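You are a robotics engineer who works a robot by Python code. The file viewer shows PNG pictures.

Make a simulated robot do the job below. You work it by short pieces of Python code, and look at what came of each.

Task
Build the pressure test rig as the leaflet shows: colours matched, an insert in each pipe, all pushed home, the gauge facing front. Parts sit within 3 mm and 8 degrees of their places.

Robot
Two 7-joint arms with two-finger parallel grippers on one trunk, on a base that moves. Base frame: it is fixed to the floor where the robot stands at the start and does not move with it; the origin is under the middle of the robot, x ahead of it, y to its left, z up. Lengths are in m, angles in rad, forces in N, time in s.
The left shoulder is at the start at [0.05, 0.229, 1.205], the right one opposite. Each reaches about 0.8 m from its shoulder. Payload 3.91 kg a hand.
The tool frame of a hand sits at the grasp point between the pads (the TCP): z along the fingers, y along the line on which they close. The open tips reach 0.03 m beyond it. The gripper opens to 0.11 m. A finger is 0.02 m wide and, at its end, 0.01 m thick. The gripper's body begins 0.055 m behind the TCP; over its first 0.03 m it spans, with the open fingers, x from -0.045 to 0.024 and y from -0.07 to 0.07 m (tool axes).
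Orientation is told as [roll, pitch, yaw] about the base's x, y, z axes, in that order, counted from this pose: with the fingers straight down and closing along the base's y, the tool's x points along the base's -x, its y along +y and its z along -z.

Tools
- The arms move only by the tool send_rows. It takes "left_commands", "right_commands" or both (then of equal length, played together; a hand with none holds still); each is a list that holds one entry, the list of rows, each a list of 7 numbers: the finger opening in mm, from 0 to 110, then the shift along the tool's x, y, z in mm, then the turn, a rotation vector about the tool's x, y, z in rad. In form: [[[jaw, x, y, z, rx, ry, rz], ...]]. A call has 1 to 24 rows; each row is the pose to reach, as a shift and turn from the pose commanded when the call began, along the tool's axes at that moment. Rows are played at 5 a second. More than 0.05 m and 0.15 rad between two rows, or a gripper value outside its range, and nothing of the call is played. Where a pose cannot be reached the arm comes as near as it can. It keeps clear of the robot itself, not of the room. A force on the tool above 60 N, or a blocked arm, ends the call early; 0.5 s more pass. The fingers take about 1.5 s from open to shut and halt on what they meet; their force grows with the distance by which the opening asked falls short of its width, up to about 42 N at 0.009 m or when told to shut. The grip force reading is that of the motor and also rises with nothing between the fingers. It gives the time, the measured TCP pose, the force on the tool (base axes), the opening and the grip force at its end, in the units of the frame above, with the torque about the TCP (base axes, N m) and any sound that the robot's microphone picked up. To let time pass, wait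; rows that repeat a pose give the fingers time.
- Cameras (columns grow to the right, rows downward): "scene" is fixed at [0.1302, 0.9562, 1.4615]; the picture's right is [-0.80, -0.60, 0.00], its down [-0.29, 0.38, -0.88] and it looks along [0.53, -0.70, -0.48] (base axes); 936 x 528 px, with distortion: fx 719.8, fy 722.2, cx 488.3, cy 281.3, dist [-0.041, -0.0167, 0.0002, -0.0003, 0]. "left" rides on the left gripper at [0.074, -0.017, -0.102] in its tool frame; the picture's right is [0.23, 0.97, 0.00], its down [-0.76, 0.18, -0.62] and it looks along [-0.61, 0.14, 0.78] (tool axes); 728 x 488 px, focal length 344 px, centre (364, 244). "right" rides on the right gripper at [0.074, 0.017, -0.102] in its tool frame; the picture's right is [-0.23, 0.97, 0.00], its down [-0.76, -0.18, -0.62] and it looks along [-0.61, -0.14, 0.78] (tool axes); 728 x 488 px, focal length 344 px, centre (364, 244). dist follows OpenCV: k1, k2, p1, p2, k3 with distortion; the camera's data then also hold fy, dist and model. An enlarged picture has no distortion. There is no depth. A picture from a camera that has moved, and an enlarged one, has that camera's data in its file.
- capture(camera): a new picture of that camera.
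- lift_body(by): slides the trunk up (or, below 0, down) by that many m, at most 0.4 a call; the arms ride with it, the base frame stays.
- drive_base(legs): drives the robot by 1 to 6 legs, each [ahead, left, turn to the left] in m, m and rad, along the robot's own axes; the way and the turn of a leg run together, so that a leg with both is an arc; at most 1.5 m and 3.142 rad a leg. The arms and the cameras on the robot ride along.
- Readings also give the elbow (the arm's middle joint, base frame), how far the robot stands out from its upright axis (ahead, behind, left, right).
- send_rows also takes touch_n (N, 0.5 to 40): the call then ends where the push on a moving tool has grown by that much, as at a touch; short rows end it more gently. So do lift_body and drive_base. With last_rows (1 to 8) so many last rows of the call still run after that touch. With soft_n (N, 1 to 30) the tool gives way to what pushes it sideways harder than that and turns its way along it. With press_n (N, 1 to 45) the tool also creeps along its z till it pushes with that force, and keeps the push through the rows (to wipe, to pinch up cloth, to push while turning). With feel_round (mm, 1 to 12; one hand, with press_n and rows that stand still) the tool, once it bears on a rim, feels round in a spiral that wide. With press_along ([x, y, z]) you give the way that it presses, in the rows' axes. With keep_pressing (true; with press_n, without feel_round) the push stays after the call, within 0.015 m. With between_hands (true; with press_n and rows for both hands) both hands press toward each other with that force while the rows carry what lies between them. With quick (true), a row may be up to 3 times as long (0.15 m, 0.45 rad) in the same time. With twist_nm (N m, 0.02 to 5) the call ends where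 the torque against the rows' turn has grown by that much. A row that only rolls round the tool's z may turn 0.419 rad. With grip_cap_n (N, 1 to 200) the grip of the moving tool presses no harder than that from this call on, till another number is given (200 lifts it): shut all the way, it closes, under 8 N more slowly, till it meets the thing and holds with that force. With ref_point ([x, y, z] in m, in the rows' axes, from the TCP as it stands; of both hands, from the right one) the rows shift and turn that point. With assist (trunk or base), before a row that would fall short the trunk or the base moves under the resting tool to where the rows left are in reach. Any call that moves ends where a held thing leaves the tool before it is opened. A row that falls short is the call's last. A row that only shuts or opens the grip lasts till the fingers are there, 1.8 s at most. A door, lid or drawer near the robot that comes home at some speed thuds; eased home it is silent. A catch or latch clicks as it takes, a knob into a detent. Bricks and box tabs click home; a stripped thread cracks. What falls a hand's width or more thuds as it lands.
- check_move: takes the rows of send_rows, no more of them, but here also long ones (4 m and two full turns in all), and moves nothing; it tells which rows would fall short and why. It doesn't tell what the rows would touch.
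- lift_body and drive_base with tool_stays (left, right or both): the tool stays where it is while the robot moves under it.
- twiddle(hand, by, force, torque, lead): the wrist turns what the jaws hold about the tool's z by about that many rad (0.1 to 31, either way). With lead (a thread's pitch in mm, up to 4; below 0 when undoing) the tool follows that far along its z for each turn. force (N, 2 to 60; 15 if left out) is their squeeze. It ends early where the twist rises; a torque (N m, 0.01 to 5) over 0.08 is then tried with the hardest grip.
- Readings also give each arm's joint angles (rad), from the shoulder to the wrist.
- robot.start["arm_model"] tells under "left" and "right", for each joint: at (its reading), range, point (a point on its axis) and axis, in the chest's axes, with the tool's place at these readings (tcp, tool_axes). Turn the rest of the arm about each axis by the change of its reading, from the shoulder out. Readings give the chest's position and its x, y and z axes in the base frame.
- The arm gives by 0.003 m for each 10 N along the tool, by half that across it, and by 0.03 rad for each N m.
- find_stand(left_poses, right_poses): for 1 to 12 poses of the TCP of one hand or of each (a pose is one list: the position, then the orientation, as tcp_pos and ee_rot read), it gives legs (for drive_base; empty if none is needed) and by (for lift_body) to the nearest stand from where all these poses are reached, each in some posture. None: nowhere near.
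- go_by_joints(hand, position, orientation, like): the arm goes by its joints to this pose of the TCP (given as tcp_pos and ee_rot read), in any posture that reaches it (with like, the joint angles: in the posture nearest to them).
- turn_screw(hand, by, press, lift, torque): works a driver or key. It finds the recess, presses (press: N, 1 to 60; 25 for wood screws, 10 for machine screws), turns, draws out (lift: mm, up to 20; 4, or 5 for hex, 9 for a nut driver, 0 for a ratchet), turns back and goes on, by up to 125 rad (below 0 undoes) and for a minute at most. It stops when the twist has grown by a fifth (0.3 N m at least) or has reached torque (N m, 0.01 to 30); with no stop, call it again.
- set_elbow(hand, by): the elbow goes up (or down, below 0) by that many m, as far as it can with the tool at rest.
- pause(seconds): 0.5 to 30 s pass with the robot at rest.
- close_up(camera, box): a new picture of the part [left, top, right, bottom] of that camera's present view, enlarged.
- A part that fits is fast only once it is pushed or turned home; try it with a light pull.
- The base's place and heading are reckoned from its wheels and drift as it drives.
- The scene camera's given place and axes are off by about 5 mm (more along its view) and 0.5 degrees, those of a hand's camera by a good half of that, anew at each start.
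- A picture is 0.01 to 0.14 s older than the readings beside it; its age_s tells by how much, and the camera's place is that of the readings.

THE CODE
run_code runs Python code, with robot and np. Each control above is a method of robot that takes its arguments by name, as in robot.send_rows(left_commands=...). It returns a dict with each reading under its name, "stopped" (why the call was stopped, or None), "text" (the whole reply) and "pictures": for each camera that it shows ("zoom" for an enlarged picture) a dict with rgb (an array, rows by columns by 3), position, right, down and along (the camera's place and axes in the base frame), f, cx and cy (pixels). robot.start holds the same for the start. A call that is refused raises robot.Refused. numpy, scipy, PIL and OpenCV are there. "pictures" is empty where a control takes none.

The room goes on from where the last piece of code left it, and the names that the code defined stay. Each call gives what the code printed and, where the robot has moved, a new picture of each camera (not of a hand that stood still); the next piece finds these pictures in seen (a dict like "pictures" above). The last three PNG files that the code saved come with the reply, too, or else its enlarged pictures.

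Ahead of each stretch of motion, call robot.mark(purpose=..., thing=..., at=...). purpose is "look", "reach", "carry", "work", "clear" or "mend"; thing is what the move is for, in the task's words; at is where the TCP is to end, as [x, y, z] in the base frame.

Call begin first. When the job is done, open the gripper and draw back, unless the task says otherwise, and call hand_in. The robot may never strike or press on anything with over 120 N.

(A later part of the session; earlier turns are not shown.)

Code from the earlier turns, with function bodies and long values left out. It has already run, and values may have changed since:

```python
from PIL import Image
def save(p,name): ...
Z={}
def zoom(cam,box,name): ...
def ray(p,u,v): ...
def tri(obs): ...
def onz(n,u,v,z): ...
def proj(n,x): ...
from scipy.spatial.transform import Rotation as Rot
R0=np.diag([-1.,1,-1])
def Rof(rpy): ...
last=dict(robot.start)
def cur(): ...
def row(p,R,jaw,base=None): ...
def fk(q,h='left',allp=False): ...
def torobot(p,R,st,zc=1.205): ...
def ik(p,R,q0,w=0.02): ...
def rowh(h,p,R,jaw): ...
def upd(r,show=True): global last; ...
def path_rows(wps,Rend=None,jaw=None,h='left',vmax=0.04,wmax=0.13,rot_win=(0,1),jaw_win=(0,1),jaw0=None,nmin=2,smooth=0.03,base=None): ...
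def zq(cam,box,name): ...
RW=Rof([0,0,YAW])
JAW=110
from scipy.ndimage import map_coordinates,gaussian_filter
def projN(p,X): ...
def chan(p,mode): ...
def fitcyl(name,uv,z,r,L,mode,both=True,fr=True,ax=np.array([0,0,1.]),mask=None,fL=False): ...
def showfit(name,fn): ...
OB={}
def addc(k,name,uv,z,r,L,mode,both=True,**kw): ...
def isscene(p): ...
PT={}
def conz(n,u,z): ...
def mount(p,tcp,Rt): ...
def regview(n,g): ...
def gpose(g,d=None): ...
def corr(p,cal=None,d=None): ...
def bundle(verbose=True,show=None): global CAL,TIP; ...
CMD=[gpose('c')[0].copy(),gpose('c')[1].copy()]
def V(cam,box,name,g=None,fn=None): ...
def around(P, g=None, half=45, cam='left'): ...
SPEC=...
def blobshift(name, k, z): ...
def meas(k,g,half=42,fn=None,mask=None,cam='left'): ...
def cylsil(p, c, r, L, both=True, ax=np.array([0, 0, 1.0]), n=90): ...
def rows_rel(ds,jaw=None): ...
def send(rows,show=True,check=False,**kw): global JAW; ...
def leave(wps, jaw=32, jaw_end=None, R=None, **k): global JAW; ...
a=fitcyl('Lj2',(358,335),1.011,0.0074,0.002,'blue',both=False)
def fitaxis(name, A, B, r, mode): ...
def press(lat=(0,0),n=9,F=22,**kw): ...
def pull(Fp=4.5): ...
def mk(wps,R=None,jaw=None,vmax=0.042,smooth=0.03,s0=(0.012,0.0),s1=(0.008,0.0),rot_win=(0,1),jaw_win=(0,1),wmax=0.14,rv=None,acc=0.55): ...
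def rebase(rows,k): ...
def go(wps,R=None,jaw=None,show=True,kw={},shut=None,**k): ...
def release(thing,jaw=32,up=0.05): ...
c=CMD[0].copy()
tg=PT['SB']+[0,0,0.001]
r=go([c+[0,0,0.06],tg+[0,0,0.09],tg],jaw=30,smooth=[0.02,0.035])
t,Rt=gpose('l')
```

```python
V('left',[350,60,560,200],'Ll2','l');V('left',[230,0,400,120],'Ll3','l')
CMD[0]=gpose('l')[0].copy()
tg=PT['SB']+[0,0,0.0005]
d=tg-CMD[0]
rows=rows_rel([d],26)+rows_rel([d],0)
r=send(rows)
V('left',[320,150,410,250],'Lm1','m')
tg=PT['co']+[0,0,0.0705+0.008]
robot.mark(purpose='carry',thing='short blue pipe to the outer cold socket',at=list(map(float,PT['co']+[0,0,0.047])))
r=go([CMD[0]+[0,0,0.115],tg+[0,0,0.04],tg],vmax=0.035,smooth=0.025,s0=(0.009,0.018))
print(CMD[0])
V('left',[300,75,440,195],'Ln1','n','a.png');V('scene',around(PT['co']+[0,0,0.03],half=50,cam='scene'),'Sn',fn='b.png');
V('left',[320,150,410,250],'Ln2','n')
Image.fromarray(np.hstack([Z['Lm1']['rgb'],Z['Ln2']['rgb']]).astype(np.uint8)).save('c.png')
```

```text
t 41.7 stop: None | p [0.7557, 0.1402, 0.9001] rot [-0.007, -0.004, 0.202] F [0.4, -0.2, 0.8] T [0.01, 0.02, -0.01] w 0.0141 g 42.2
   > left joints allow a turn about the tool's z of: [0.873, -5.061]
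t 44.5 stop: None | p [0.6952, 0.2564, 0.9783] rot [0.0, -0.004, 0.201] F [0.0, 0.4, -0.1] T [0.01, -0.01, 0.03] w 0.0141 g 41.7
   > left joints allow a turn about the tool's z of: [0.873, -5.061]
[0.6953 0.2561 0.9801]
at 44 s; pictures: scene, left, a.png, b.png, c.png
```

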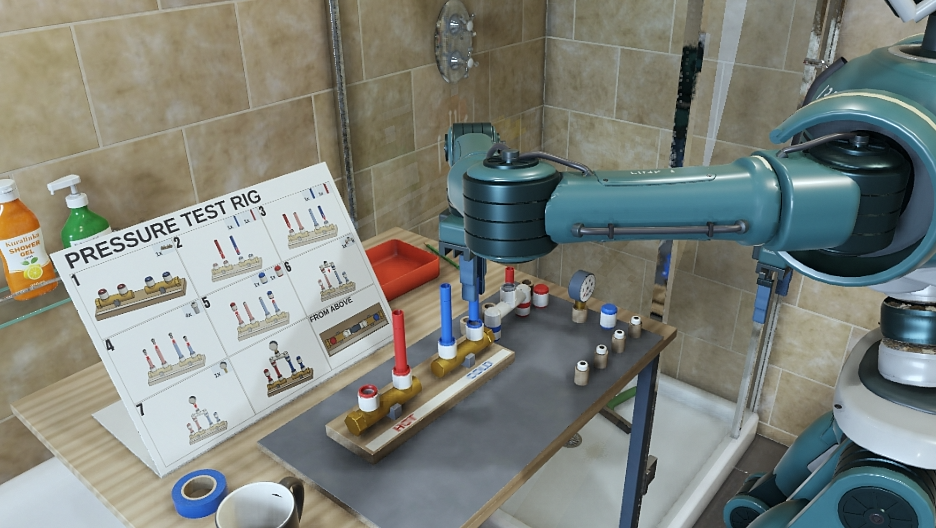

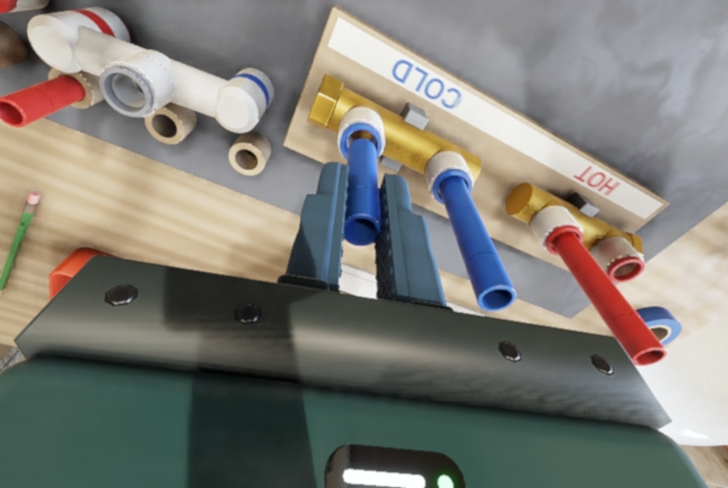

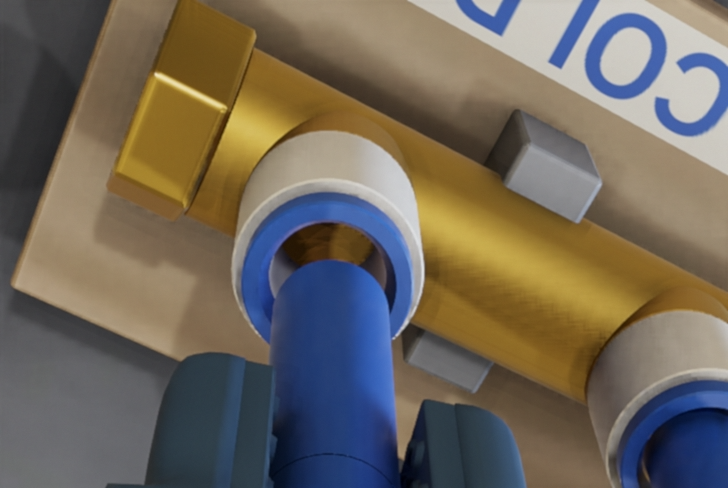

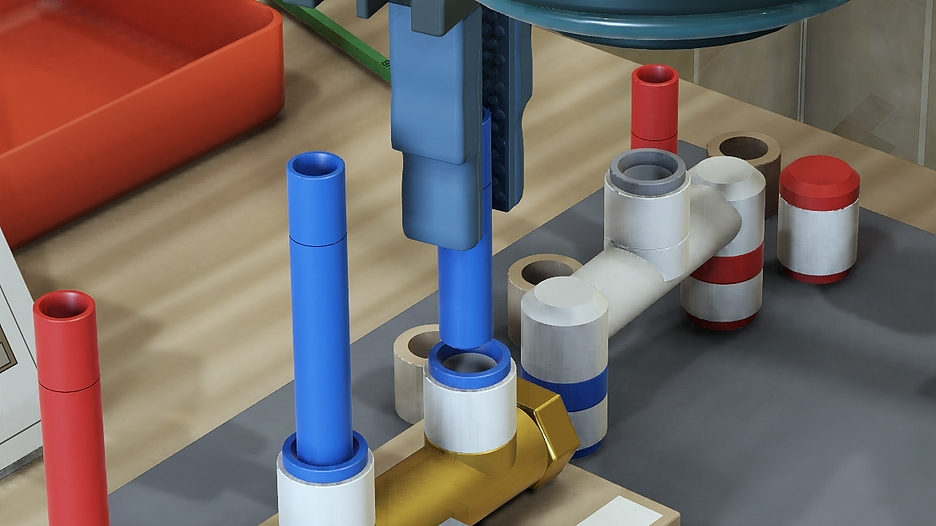

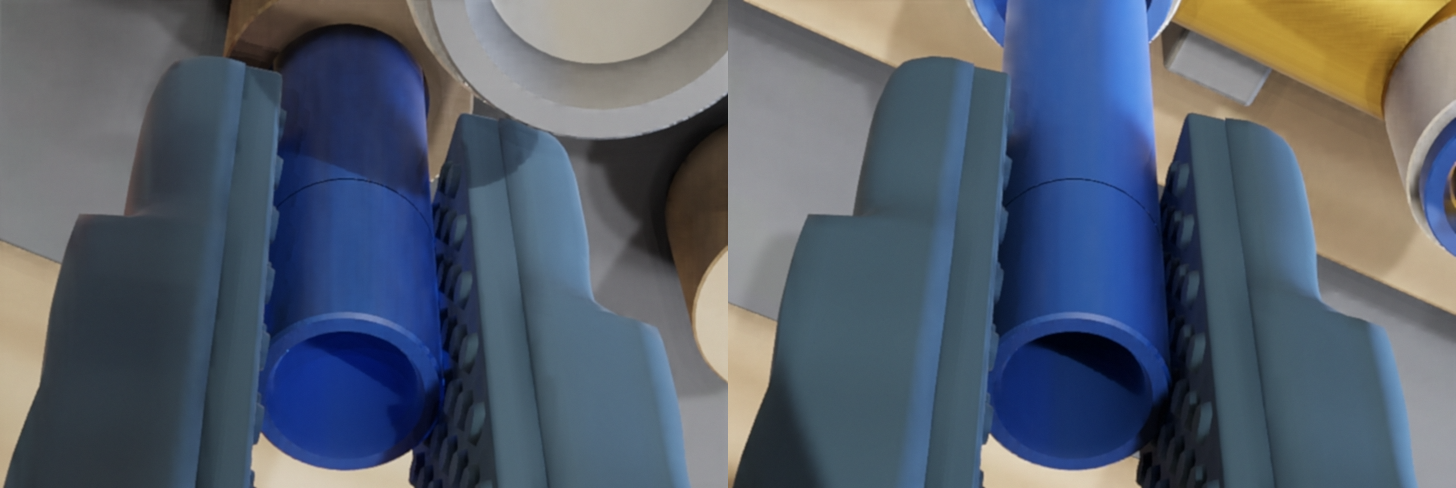

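```python
SPEC['pCI']=(0.0074,0.02,'blue',False);PT['pCI']=PT['ci']+[0,0,0.0863]
for k in('pCI','pHI','SR'): meas(k,'n',50)
addc('pCI','Sn',(316,166),PT['pCI'][2],0.0074,0.02,'blue',both=False)
addc('co','Ln1',(327,280),PT['co'][2],0.0114,0.0035,'blue',mask=lambda q:(q[:,1]<325)|((q[:,0]<262)|(q[:,0]>398)))
bundle(show=['co','ci','pCI','pHI','hi'])
a=fitcyl('Ln1',(331,316),0.909,0.0074,0.015,'blue',both='bot',mask=lambda q:(q[:,1]>350)|((q[:,0]>285)&(q[:,0]<378)&(q[:,1]<300)));print(a)
b=fitcyl('Sn',(466,335),0.909,0.0074,0.02,'blue',both='bot',mask=lambda q:(q[:,1]<338));print(b)
P,e=tri([(corr(Z['Ln1']),*a[0]),(corr(Z['Sn']),*b[0])]);print('tip',P,e,'socket-tip',(PT['co']-P)*1e3)
t,Rt=gpose('n');print('tip in tool',Rt.T@(P-t),Rot.from_matrix(Rt@R0.T).as_euler('xyz'))
showfit('Ln1','a.png');showfit('Sn','b.png')
```

```text
pCI L_n_pCI [354.4 247.7] [0.698  0.3137 0.9879] r 7.50 L 20.00 res 0.25 n 114
pHI L_n_pHI [362.2 249.7] [0.7008 0.4047 0.9879] r 7.04 L 20.00 res 0.34 n 105
SR L_n_SR [ 47.2 243.9] [0.7568 0.081  0.8993] r 7.53 L 20.00 res 0.23 n 78
pCI Sn [315.7 165.4] [0.6895 0.3132 0.9879] r 7.44 L 20.00 res 0.24 n 130
co Ln1 [327.7 287.4] [0.6961 0.2533 0.9016] r 11.47 L 3.50 res 0.23 n 166
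   res brB sBr [-0.12  0.4 ]
   res brB Lb1 [-1.22 -0.77]
   res brB Lc3 [0.47 0.49]
   res brB Li3 [0.2  0.35]
   res rc sBr [0.52 0.28]
   res rc Lb3 [-0.11  0.41]
cal [-0.47  1.28 -0.26  0.86 -0.27 -0.19  8.65  1.52 -0.35 -1.9  -1.95  6.81] tip [0.009 0.001 0.032] cost 14.4
   i [0.7564 0.0352 0.9348] read [0.756  0.0357 0.9344] cam [0.7564 0.0343 0.935 ] [ 0.22  0.18  0.09 -0.02  0.08  0.11]
   j [0.6968 0.3151 1.0134] read [0.6967 0.3161 1.0125] cam [0.697  0.315  1.0124] [-0.02 -0.42  0.94 -0.72 -0.1   0.83]
   l [0.7555 0.1378 0.9037] read [0.7552 0.1381 0.9033] cam [0.7556 0.1376 0.9034] [ 0.16 -0.1   0.37  0.05 -0.   -0.11]
   n [0.6958 0.2569 0.9777] read [0.6952 0.2564 0.9783] cam [0.6965 0.2555 0.9786] [-0.09  0.99 -0.82  0.42  0.37 -0.05]
co [0.6953 0.2559 0.9017] 6
ci [0.6969 0.3159 0.9017] 6
hi [0.6995 0.4058 0.9017] 4
pHI [0.6996 0.4057 0.988 ] 3
pCI [0.6969 0.3157 0.988 ] 2
held LRtop [ 0.003   0.0001 -0.0097]
(array([331.1158, 316.0948]), array([0.6966, 0.2541, 0.909 ]), np.float64(0.0075213755536761824), np.float64(0.014999999999954576), 0.2355986274587168, 73)
(array([466.1618, 333.2336]), array([0.6877, 0.2542, 0.909 ]), np.float64(0.0074883941861965475), np.float64(0.019999999999986248), 0.23533888955005844, 100)
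tip [0.6956 0.2566 0.9094] [np.float64(0.0), np.float64(0.0)] socket-tip [-0.3815 -0.6894 -7.6398]
tip in tool [ 0.0004 -0.0003  0.0683] [ 0.0003 -0.0033  0.2006]
at 44 s; pictures: a.png, b.png
```

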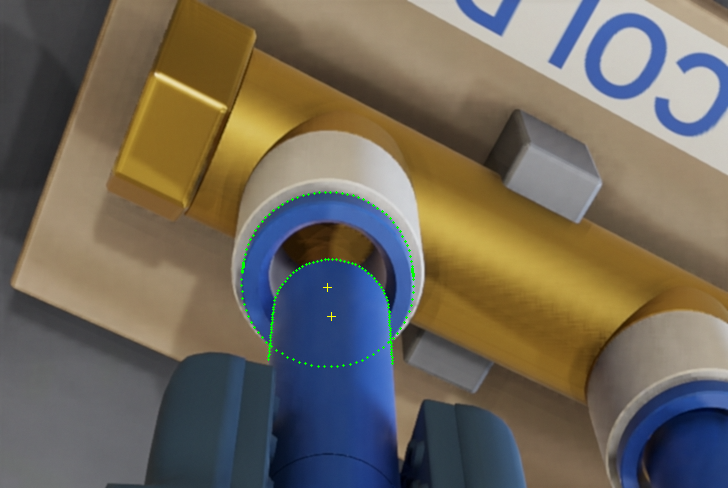

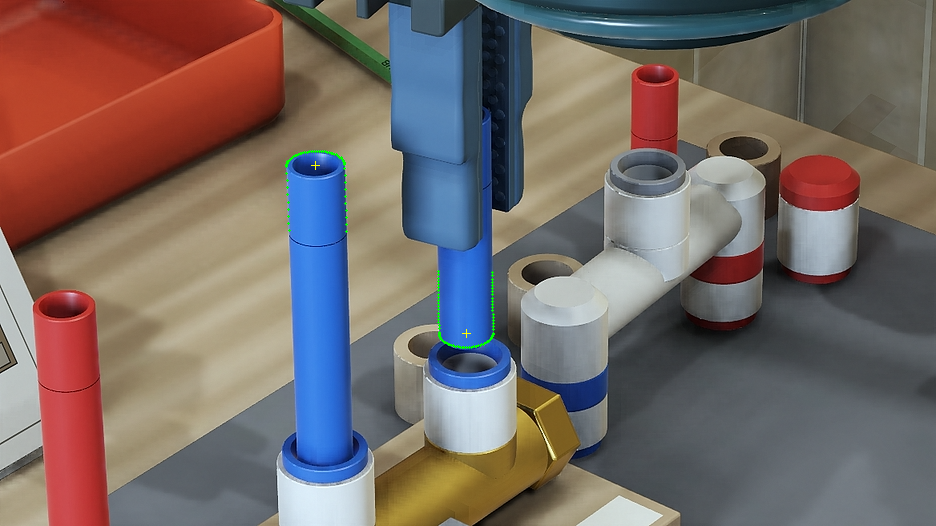

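```python
robot.mark(purpose='work',thing='push the short blue pipe into the outer cold socket',at=[0.6955,0.256,0.947])
r=press((-0.0002,-0.0005),12)
if 'snap' in r['text']:
    robot.mark(purpose='work',thing='light pull on the short blue pipe',at=[0.6955,0.256,0.949])
    pull(5)
print(CMD[0])
V('scene',around(PT['co']+[0,0,0.045],half=55,cam='scene'),'So',fn='b.png');
```

```text
t 47.0 stop: None | p [0.6954, 0.2562, 0.9478] rot [0.001, -0.006, 0.203] F [-4.5, 3.7, 21.4] T [0.13, 0.26, -0.04] w 0.0141 g 41.9
   > left joints allow a turn about the tool's z of: [0.873, -5.061]
   > heard: snap
t 48.1 stop: None | p [0.6953, 0.2566, 0.9479] rot [-0.003, -0.004, 0.2] F [2.7, -1.9, -6.6] T [-0.09, -0.08, 0.03] w 0.0141 g 41.7
   > left joints allow a turn about the tool's z of: [0.873, -5.061]
mean [2.23, -2.52, -6.41]
[0.6951 0.2556 0.9505]
at 48 s; pictures: scene, left, b.png
```

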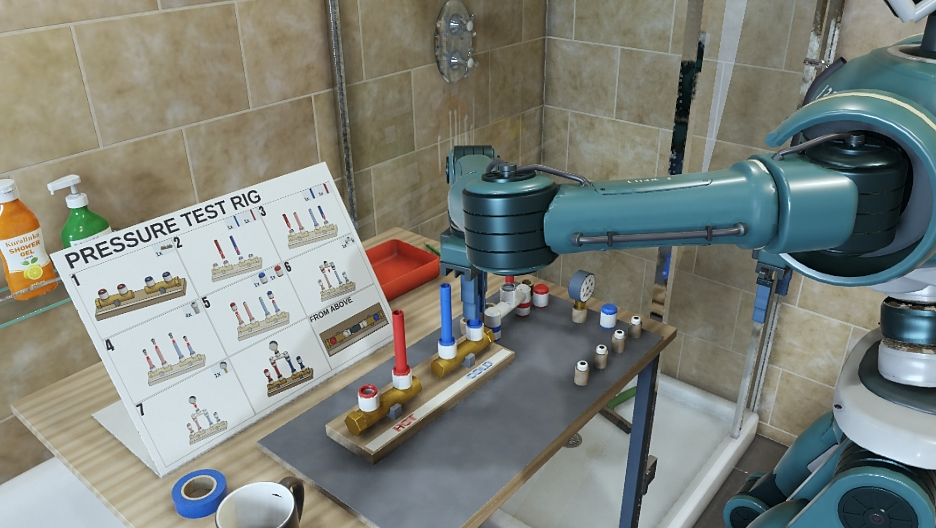

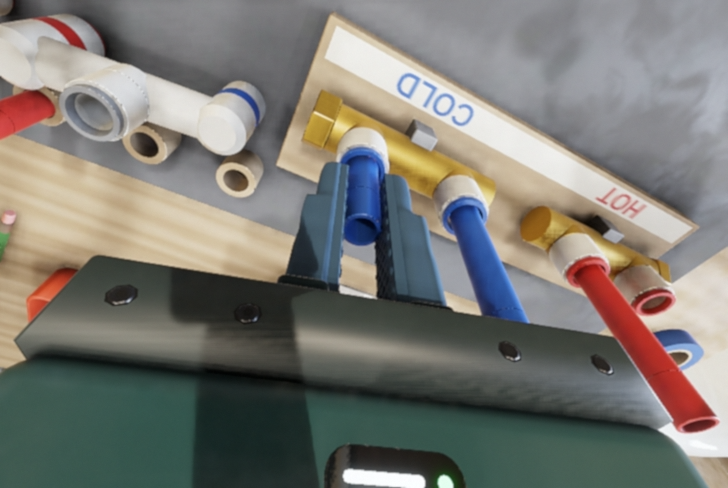

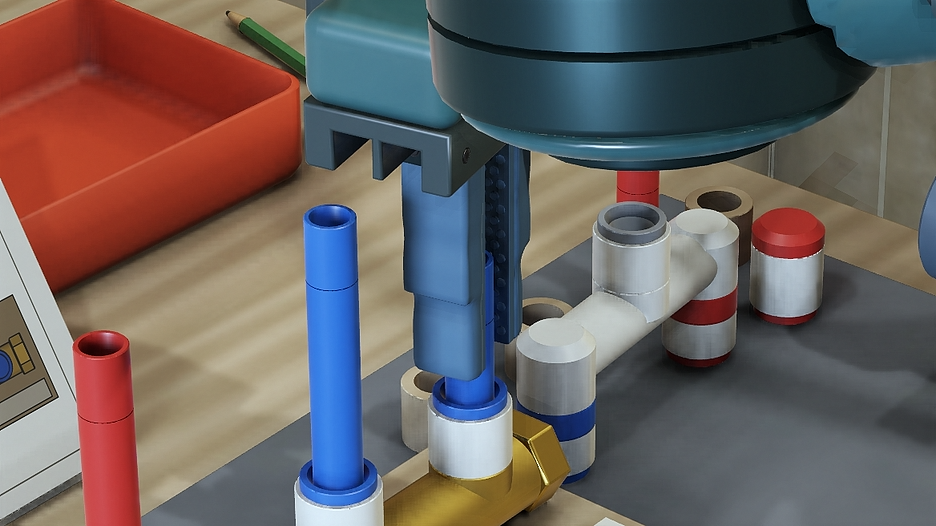

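```python
c=CMD[0].copy();tg=PT['SR']+[0.002,0.001,-0.0005]
release('short blue pipe',30)
robot.mark(purpose='reach',thing='short red pipe',at=list(map(float,tg)))
r=go([c+[0,0,0.06],tg+[0,0,0.085],tg],jaw=28,smooth=[0.02,0.035])
meas('SR','p',55,fn='a.png')
def local(k,g,n=None):
    # hand pose from one landmark seen in view g (height from the readings)
    t,Rt=gpose(g);n=n or 'L_%s_%s'%(g,k);P=onz(corr(Z[n]),*OB[k][n],PT[k][2]);return t+PT[k]-P
t=local('SR','p');print(t,'in tool',RW.T@(PT['SR']-t),'cmd',CMD[0])
```

```text
t 51.6 stop: None | p [0.7583, 0.0862, 0.9013] rot [-0.001, 0.0, 0.2] F [-0.4, -0.6, 0.2] T [-0.02, 0.03, 0.02] w 0.0285 g 0.1
   > left joints allow a turn about the tool's z of: [0.873, -5.061]
SR L_p_SR [369.  249.9] [0.7569 0.0836 0.8995] r 7.53 L 20.00 res 0.25 n 123
[0.7586 0.0853 0.902 ] in tool [ 0.0028 -0.0004  0.0026] cmd [0.7579 0.0854 0.899 ]
at 52 s; pictures: scene, left, a.png
```

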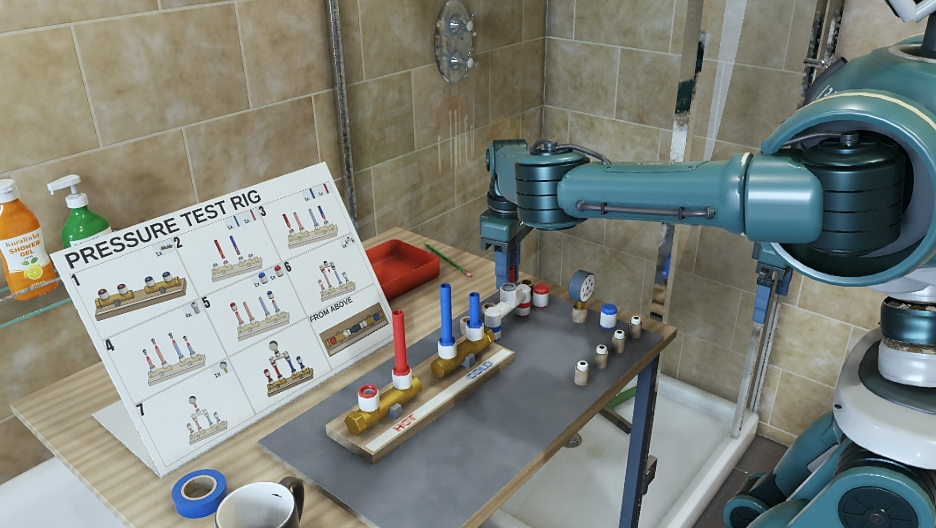

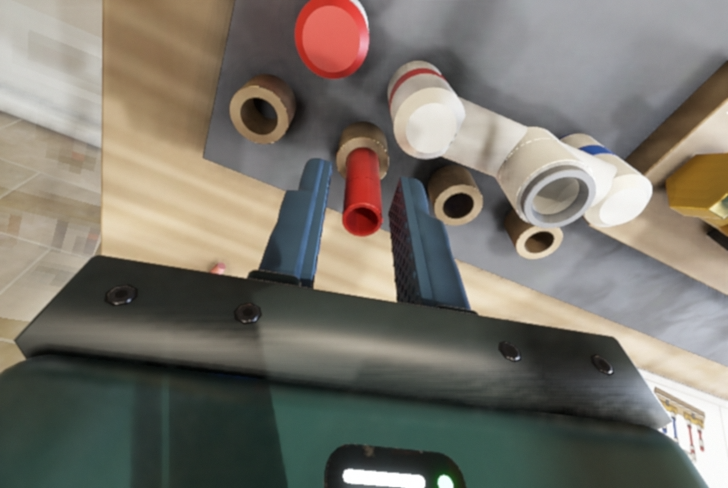

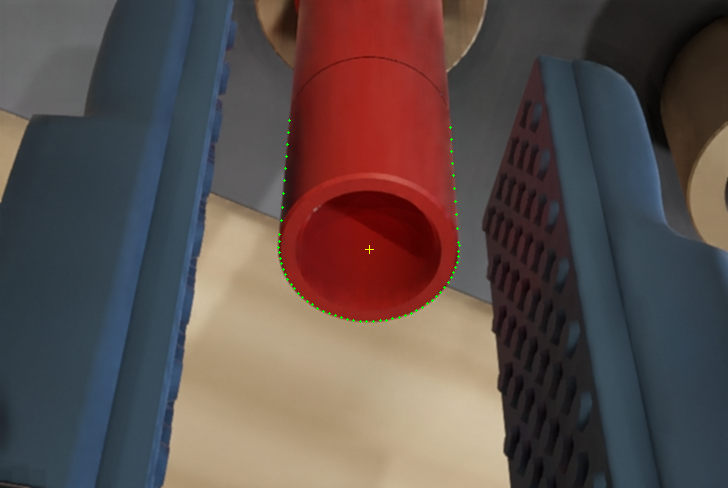

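```python
V('left',[280,0,480,170],'Lp2','p');V('left',[480,110,670,240],'Lp3','p')
r=send([[0.,0,-0.3,0,0,0,0]])
tg=PT['ho']+[0.0027,0.0006,0.0715+0.008]
robot.mark(purpose='carry',thing='short red pipe to the outer hot socket',at=list(map(float,tg-[0,0,0.031])))
r=go([np.r_[CMD[0][:2],1.06],np.r_[tg[:2],1.10],tg],vmax=0.047,smooth=[0.07,0.025],s0=(0.009,0.018),acc=0.7)
print(CMD[0],last['left_joint angles'])
V('left',[300,75,440,195],'Lq1','q','a.png');V('scene',around(PT['ho']+[0,0,0.03],half=50,cam='scene'),'Sq',fn='b.png');
```

```text
t 52.1 stop: None | p [0.7582, 0.0861, 0.9013] rot [-0.001, 0.0, 0.2] F [-1.2, 0.5, -0.2] T [-0.02, 0.0, 0.02] w 0.0145 g 41.9
   > left joints allow a turn about the tool's z of: [0.873, -5.061]
t 56.2 stop: None | p [0.7028, 0.4677, 0.9815] rot [0.001, 0.0, 0.2] F [0.0, -0.1, 0.4] T [0.0, 0.0, 0.02] w 0.0142 g 41.5
   > left joints allow a turn about the tool's z of: [0.349, -5.585]
[0.7039 0.4664 0.9812] [1.506, 1.072, -1.614, 1.34, -1.578, 1.466, -2.669]
at 56 s; pictures: scene, left, a.png, b.png
```

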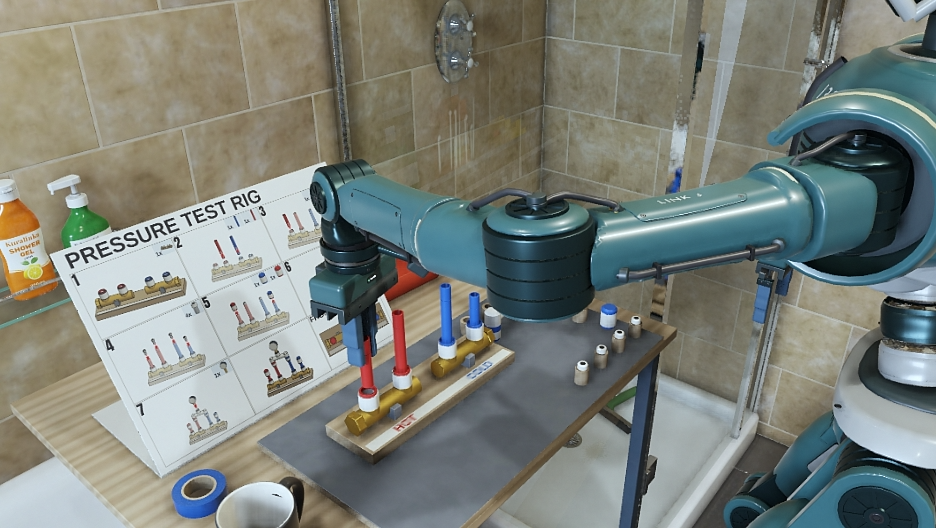

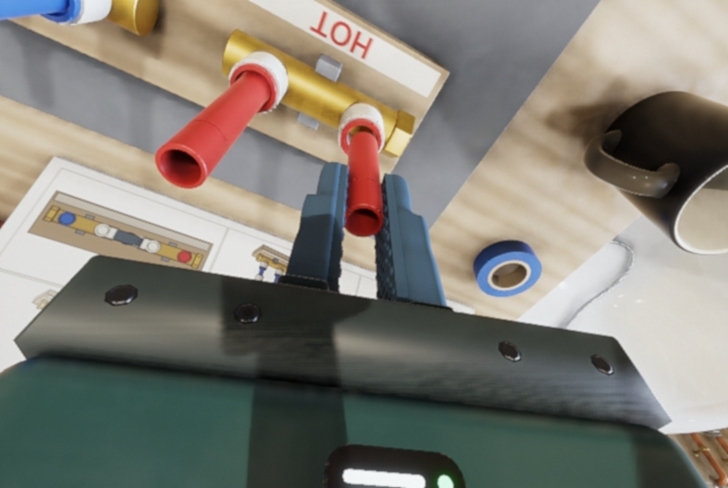

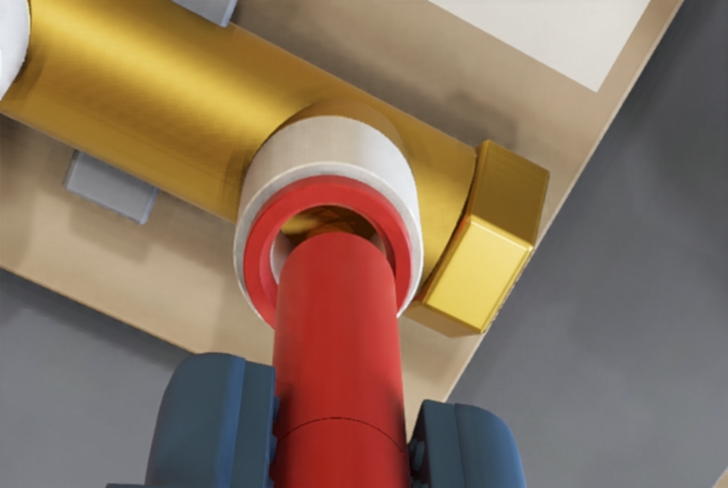

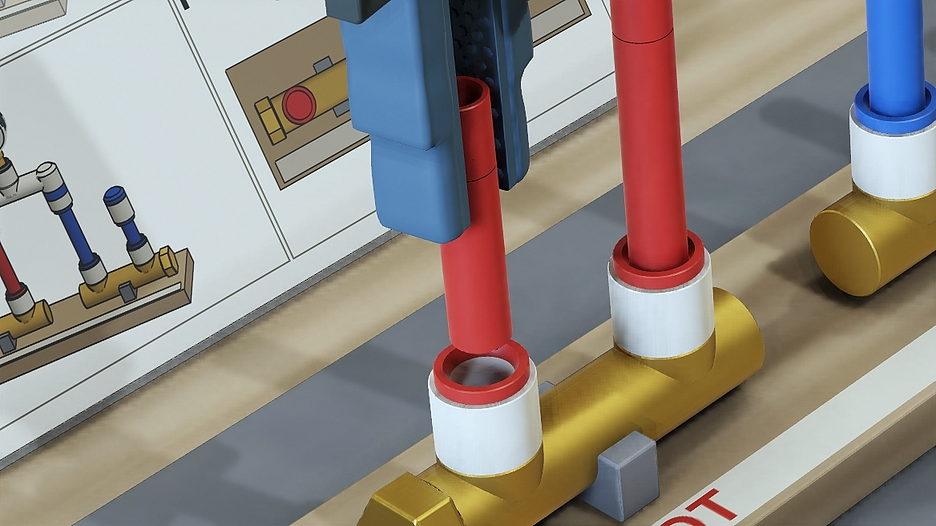

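```python
meas('pHI','q',50)
addc('ho','Lq1',(328,270),PT['ho'][2],0.0114,0.0035,'red',mask=lambda q:(q[:,1]<310)|((q[:,0]<265)|(q[:,0]>405)))
bundle(verbose=False)
a=fitcyl('Lq1',(336,288),0.909,0.0074,0.015,'red',both='bot',mask=lambda q:(q[:,1]>345)|((q[:,0]>290)&(q[:,0]<380)&(q[:,1]<280)));print(a)
b=fitcyl('Sq',(481,334),0.909,0.0074,0.02,'red',both='bot',mask=lambda q:(q[:,1]<336)|((q[:,0]>470)&(q[:,0]<492)));print(b)
P,e=tri([(corr(Z['Lq1']),*a[0]),(corr(Z['Sq']),*b[0])]);d=PT['ho']-P;print('tip',P,e,'socket-tip',d*1e3)
t,Rt=gpose('q');print('tip in tool',Rt.T@(P-t),t)
if np.linalg.norm(d[:2])<0.002:
    robot.mark(purpose='work',thing='push the short red pipe into the outer hot socket',at=list(map(float,t+d-[0,0,0.023])))
    r=press(d[:2]*0.7,12)
    if 'snap' in r['text']:
        robot.mark(purpose='work',thing='light pull on the short red pipe',at=list(map(float,t+d-[0,0,0.021])))
        pull(5)
print(CMD[0])
V('scene',around(PT['ho']+[0,0,0.045],half=55,cam='scene'),'Sr',fn='b.png');
```

```text
pHI L_q_pHI [364.9 239.5] [0.6987 0.4038 0.988 ] r 7.48 L 20.00 res 0.25 n 130
ho Lq1 [328.1 269.1] [0.7001 0.4638 0.9017] r 11.40 L 3.50 res 0.24 n 167
(array([336.5477, 290.1668]), array([0.6996, 0.4648, 0.909 ]), np.float64(0.007719439482969672), np.float64(0.015), 0.028040761134302303, 51)
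(array([481.6469, 338.7587]), array([0.6944, 0.4628, 0.909 ]), np.float64(0.0074972178032380555), np.float64(0.019999999999999955), 0.24294619656252744, 98)
tip [0.6997 0.4664 0.9105] [np.float64(0.3), np.float64(0.3)] socket-tip [ 1.407  -0.5797 -8.6877]
tip in tool [ 0.0029 -0.0003  0.0715] [0.7026 0.4672 0.9819]
t 58.8 stop: None | p [0.7041, 0.4665, 0.9502] rot [0.001, -0.001, 0.198] F [-2.1, 1.0, 20.2] T [0.05, 0.23, -0.04] w 0.0142 g 42.2
   > left joints allow a turn about the tool's z of: [0.175, -5.585]
   > heard: snap
t 59.9 stop: None | p [0.7041, 0.4667, 0.9502] rot [-0.003, -0.001, 0.198] F [2.3, -3.1, -4.9] T [-0.02, -0.11, -0.01] w 0.0142 g 41.8
   > left joints allow a turn about the tool's z of: [0.175, -5.585]
mean [1.32, -1.95, -4.38]
[0.7049 0.466  0.9522]
at 60 s; pictures: scene, left, b.png
```

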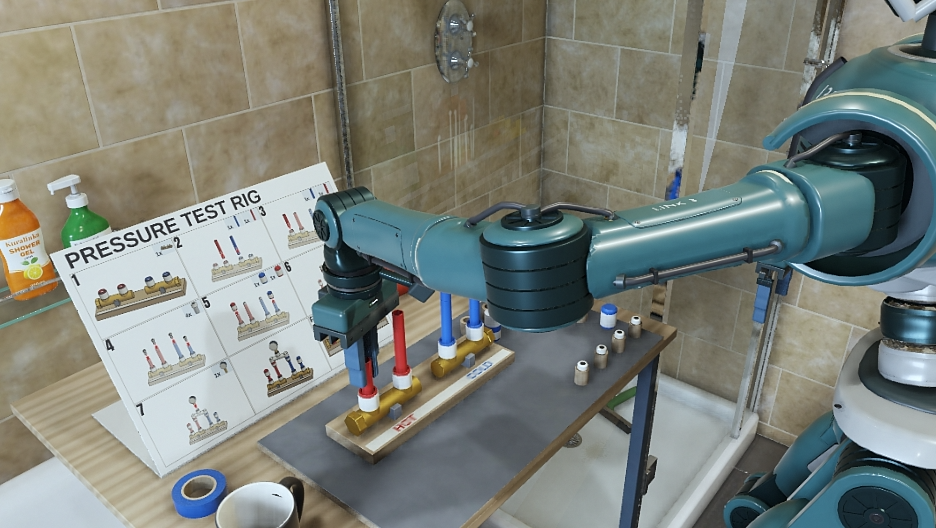

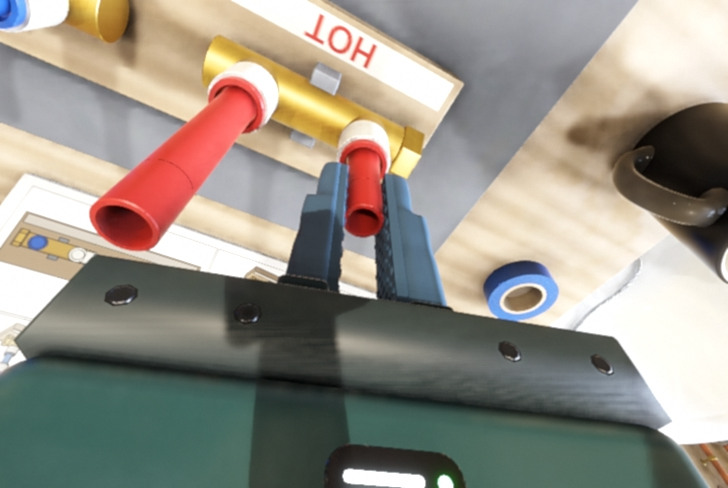

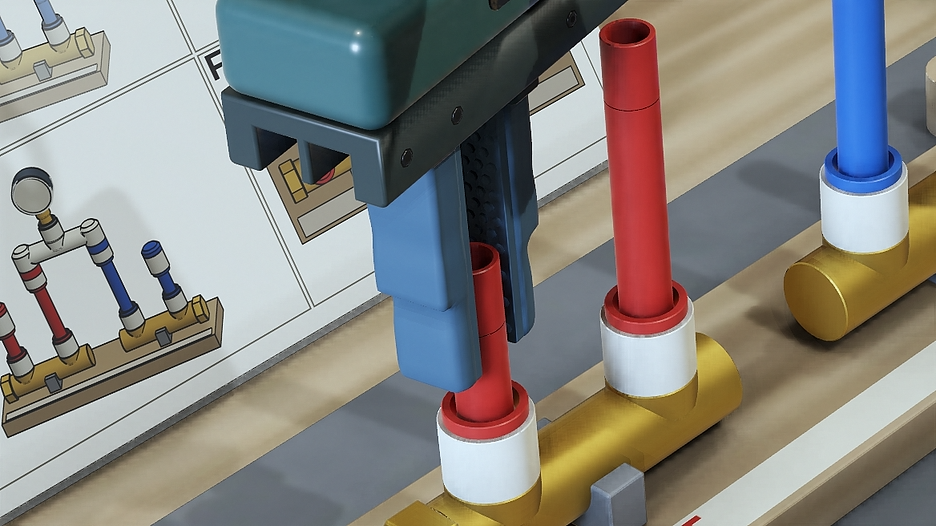

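```python
ZM=PT['LR'][2]-0.110;print('mat',ZM,PT['SB'][2]-0.07)
def hgt(n,Pxy,u):
    # height at which the vertical through Pxy meets the ray of pixel u
    o,d=ray(corr(Z[n]),*u);s=((np.array(Pxy)-o[:2])@d[:2])/(d[:2]@d[:2]);return (o+s*d)[2]
for k,uv in dict(i1=(307,368),i2=(418,274),i3=(521,187),i4=(619,104)).items():
    res=fitcyl('p2',uv,0.863,0.0045,0.0001,'dark',both=True);OB[k]={'p2':res[0]};print(k,res[0],res[2],conz('p2',res[0],0.8622));PT[k]=conz('p2',res[0],0.8622)
save(zq('scene',[555,345,615,395],'Si1'),'a.png')
```

```text
mat 0.8297800802607592 0.8296372016854658
i1 [307.4591 368.4318] 0.004056044790195154 [0.5427 0.199  0.8622]
i2 [418.4153 274.6831] 0.004092722356043985 [0.5417 0.1461 0.8622]
i3 [522.048  187.0684] 0.004088822657854934 [0.5406 0.0931 0.8622]
i4 [619.2411 104.9945] 0.004046508927541785 [0.5396 0.0402 0.8622]
at 60 s; pictures: a.png
```

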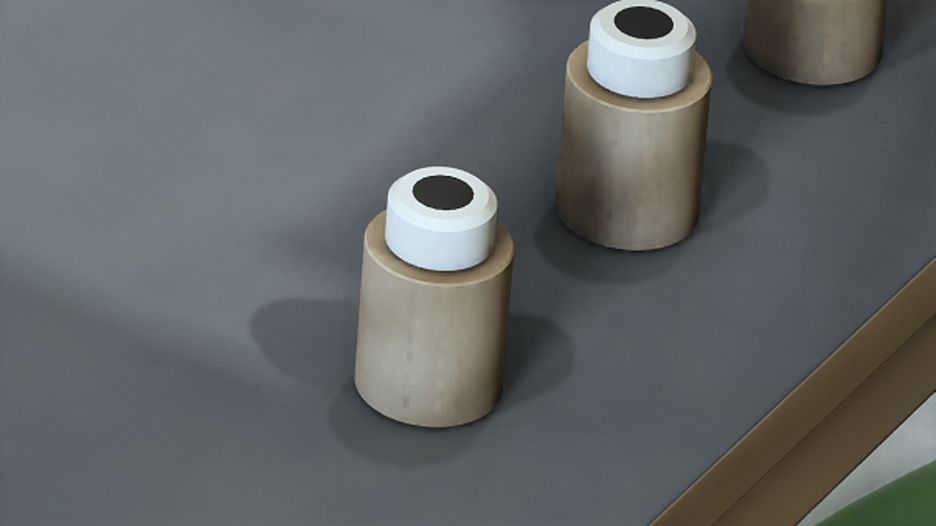

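```python
for k in('i1','i2','i3','i4'): SPEC[k]=(0.00408,0.0001,'dark',True)
c=CMD[0].copy();tg=PT['i1']+[0,0,0.032+0.001]
release('short red pipe',30)
robot.mark(purpose='reach',thing='first insert',at=list(map(float,PT['i1']+[0,0,0.025])))
r=go([c+[0,0,0.095],c+[-0.07,-0.10,0.09],tg+[0,0,0.05],tg],jaw=28,smooth=[0.025,0.04,0.025],vmax=0.047)
for k in('i1','i2'): meas(k,'s',40,fn='a.png' if k=='i1' else None)
V('scene',around(PT['i1']+[0,0,0.01],half=40,cam='scene'),'Ss',fn='b.png');
bundle(show=['i1','i2']);t,Rt=gpose('s');print('in tool',Rt.T@(PT['i1']-t),'cmd',CMD[0],Rot.from_matrix(Rt@R0.T).as_euler('xyz'))
```

```text
t 63.9 stop: None | p [0.5414, 0.1986, 0.8949] rot [-0.001, -0.002, 0.201] F [-0.6, -0.1, 0.0] T [0.0, 0.0, 0.0] w 0.0282 g 0.0
   > left joints allow a turn about the tool's z of: [1.396, -4.712]
i1 L_s_i1 [360.1 254.2] [0.544  0.1975 0.8622] r 4.12 L 0.03 res 0.21 n 220
i2 L_s_i2 [360.  254.8] [0.5429 0.1444 0.8622] r 4.14 L -0.05 res 0.24 n 220
   res brB sBr [-0.11  0.39]
   res brB Lb1 [-1.23 -0.76]
   res brB Lc3 [0.48 0.49]
   res brB Li3 [0.2  0.35]
   res rc sBr [0.51 0.3 ]
   res rc Lb3 [-0.13  0.41]
cal [-0.47  1.25 -0.27  0.86 -0.29 -0.62  9.2   0.9  -0.74 -2.64 -1.43  6.79] tip [0.009 0.001 0.032] cost 15.3
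   n [0.6958 0.257  0.9777] read [0.6952 0.2564 0.9783] cam [0.6965 0.2555 0.9786] [-0.05  1.01 -0.77  0.34  0.36 -0.04]
   p [0.7588 0.0856 0.9018] read [0.7583 0.0862 0.9013] cam [0.7596 0.0857 0.9028] [-0.11 -0.4  -0.18 -0.   -0.    0.  ]
   q [0.7027 0.4672 0.9819] read [0.7028 0.4677 0.9815] cam [0.702  0.4666 0.9821] [ 0.25  0.07  0.09  0.07 -0.13 -0.04]
   s [0.5415 0.1983 0.8949] read [0.5414 0.1986 0.8949] cam [0.5426 0.198  0.8955] [-0.5  -0.05 -0.26  0.    0.05 -0.02]
i1 [0.5429 0.1989 0.8623] 2
i2 [0.5419 0.146  0.8622] 2
held LRtop [ 0.0031  0.0001 -0.0097]
in tool [-0.0014  0.0004  0.0327] cmd [0.5427 0.199  0.8952] [-0.0017 -0.0031  0.2008]
at 64 s; pictures: scene, left, a.png, b.png
```

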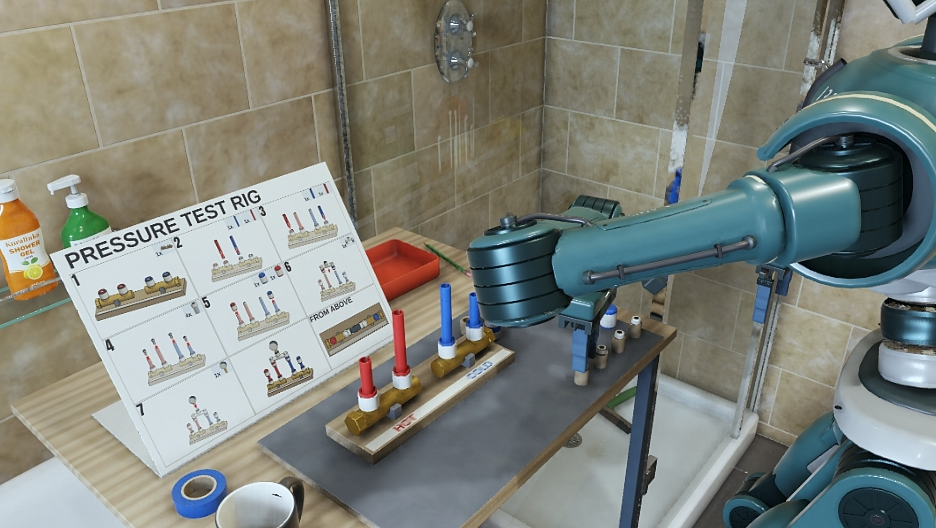

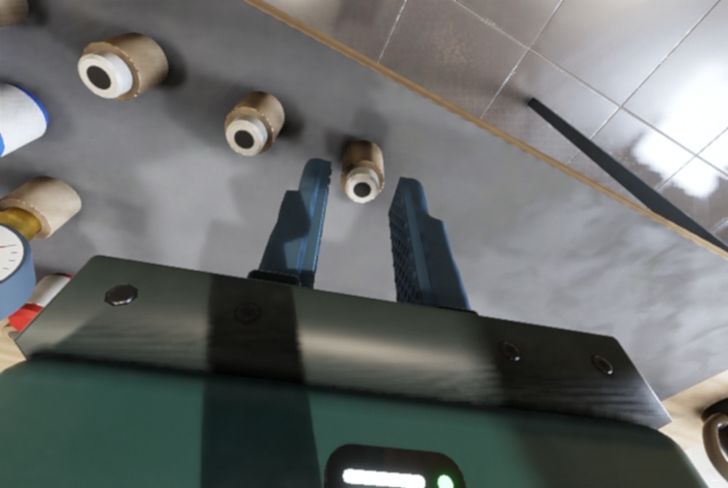

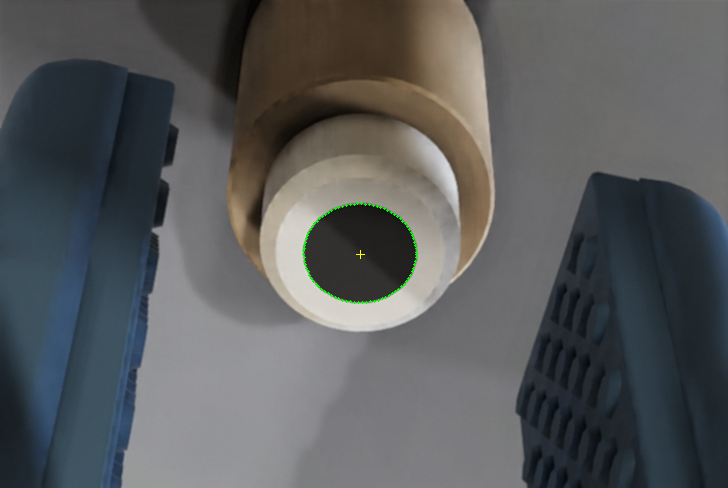

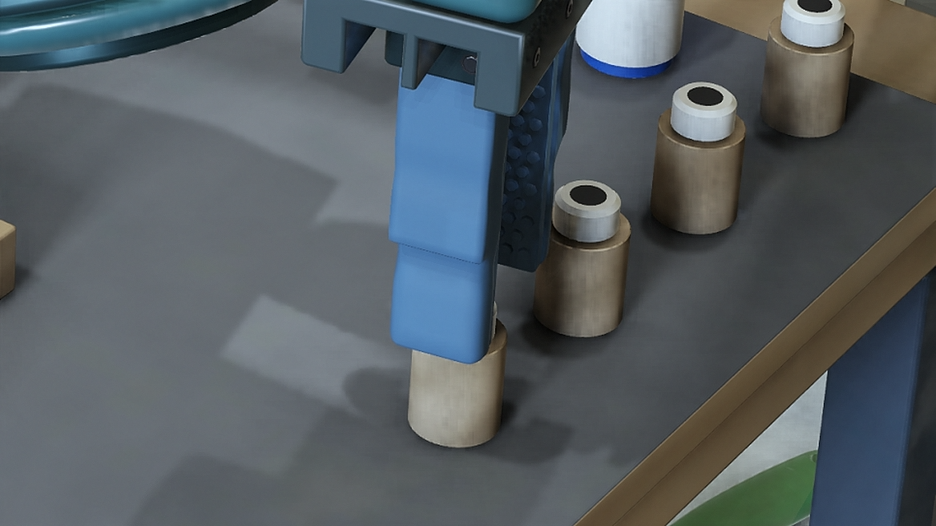

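```python
meas('i3','s',45);V('left',[0,60,200,300],'Ls2','s')
PT['pHO']=PT['ho']+[0,0,0.0463];PT['pCO']=PT['co']+[0,0,0.0463]
SPEC['pHO']=(0.0074,0.02,'red',False);SPEC['pCO']=(0.0074,0.02,'blue',False)
d=PT['i1']+[0,0,0.025]-gpose('s')[0];print(d)
r=send(rows_rel([d*[1,1,0.6],d],24)+rows_rel([d],0))
V('left',[325,150,400,215],'Lt1','t','c.png')
tg=PT['pHO']+[0,0,0.064]
robot.mark(purpose='carry',thing='first insert to the short red pipe',at=list(map(float,PT['pHO']+[0,0,0.033])))
c=CMD[0].copy()
r=go([c+[0,0,0.07],np.array([0.64,0.42,1.05]),tg+[0,0,0.04],tg],vmax=0.047,smooth=[0.035,0.04,0.02],s0=(0.009,0.018),acc=0.7)
print(CMD[0])
V('left',[310,110,420,210],'Lu1','u','a.png');V('scene',around(PT['pHO']+[0,0,0.02],half=40,cam='scene'),'Su',fn='b.png');
```

```text
i3 L_s_i3 [360.8 245.9] [0.5418 0.0913 0.8622] r 4.13 L -0.01 res 0.23 n 220
[ 0.0014  0.0007 -0.0077]
t 65.1 stop: None | p [0.5445, 0.1988, 0.8867] rot [-0.001, -0.002, 0.202] F [-0.7, 1.3, 0.6] T [0.01, -0.01, 0.03] w 0.0134 g 41.8
   > left joints allow a turn about the tool's z of: [1.396, -5.061]
t 68.3 stop: None | p [0.6993, 0.4691, 1.0098] rot [-0.001, -0.002, 0.202] F [1.0, -0.3, 0.0] T [0.0, -0.03, -0.02] w 0.0132 g 42.3
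   > left joints allow a turn about the tool's z of: [0.349, -5.585]
[0.7011 0.4658 1.0121]
at 68 s; pictures: scene, left, c.png, a.png, b.png
```

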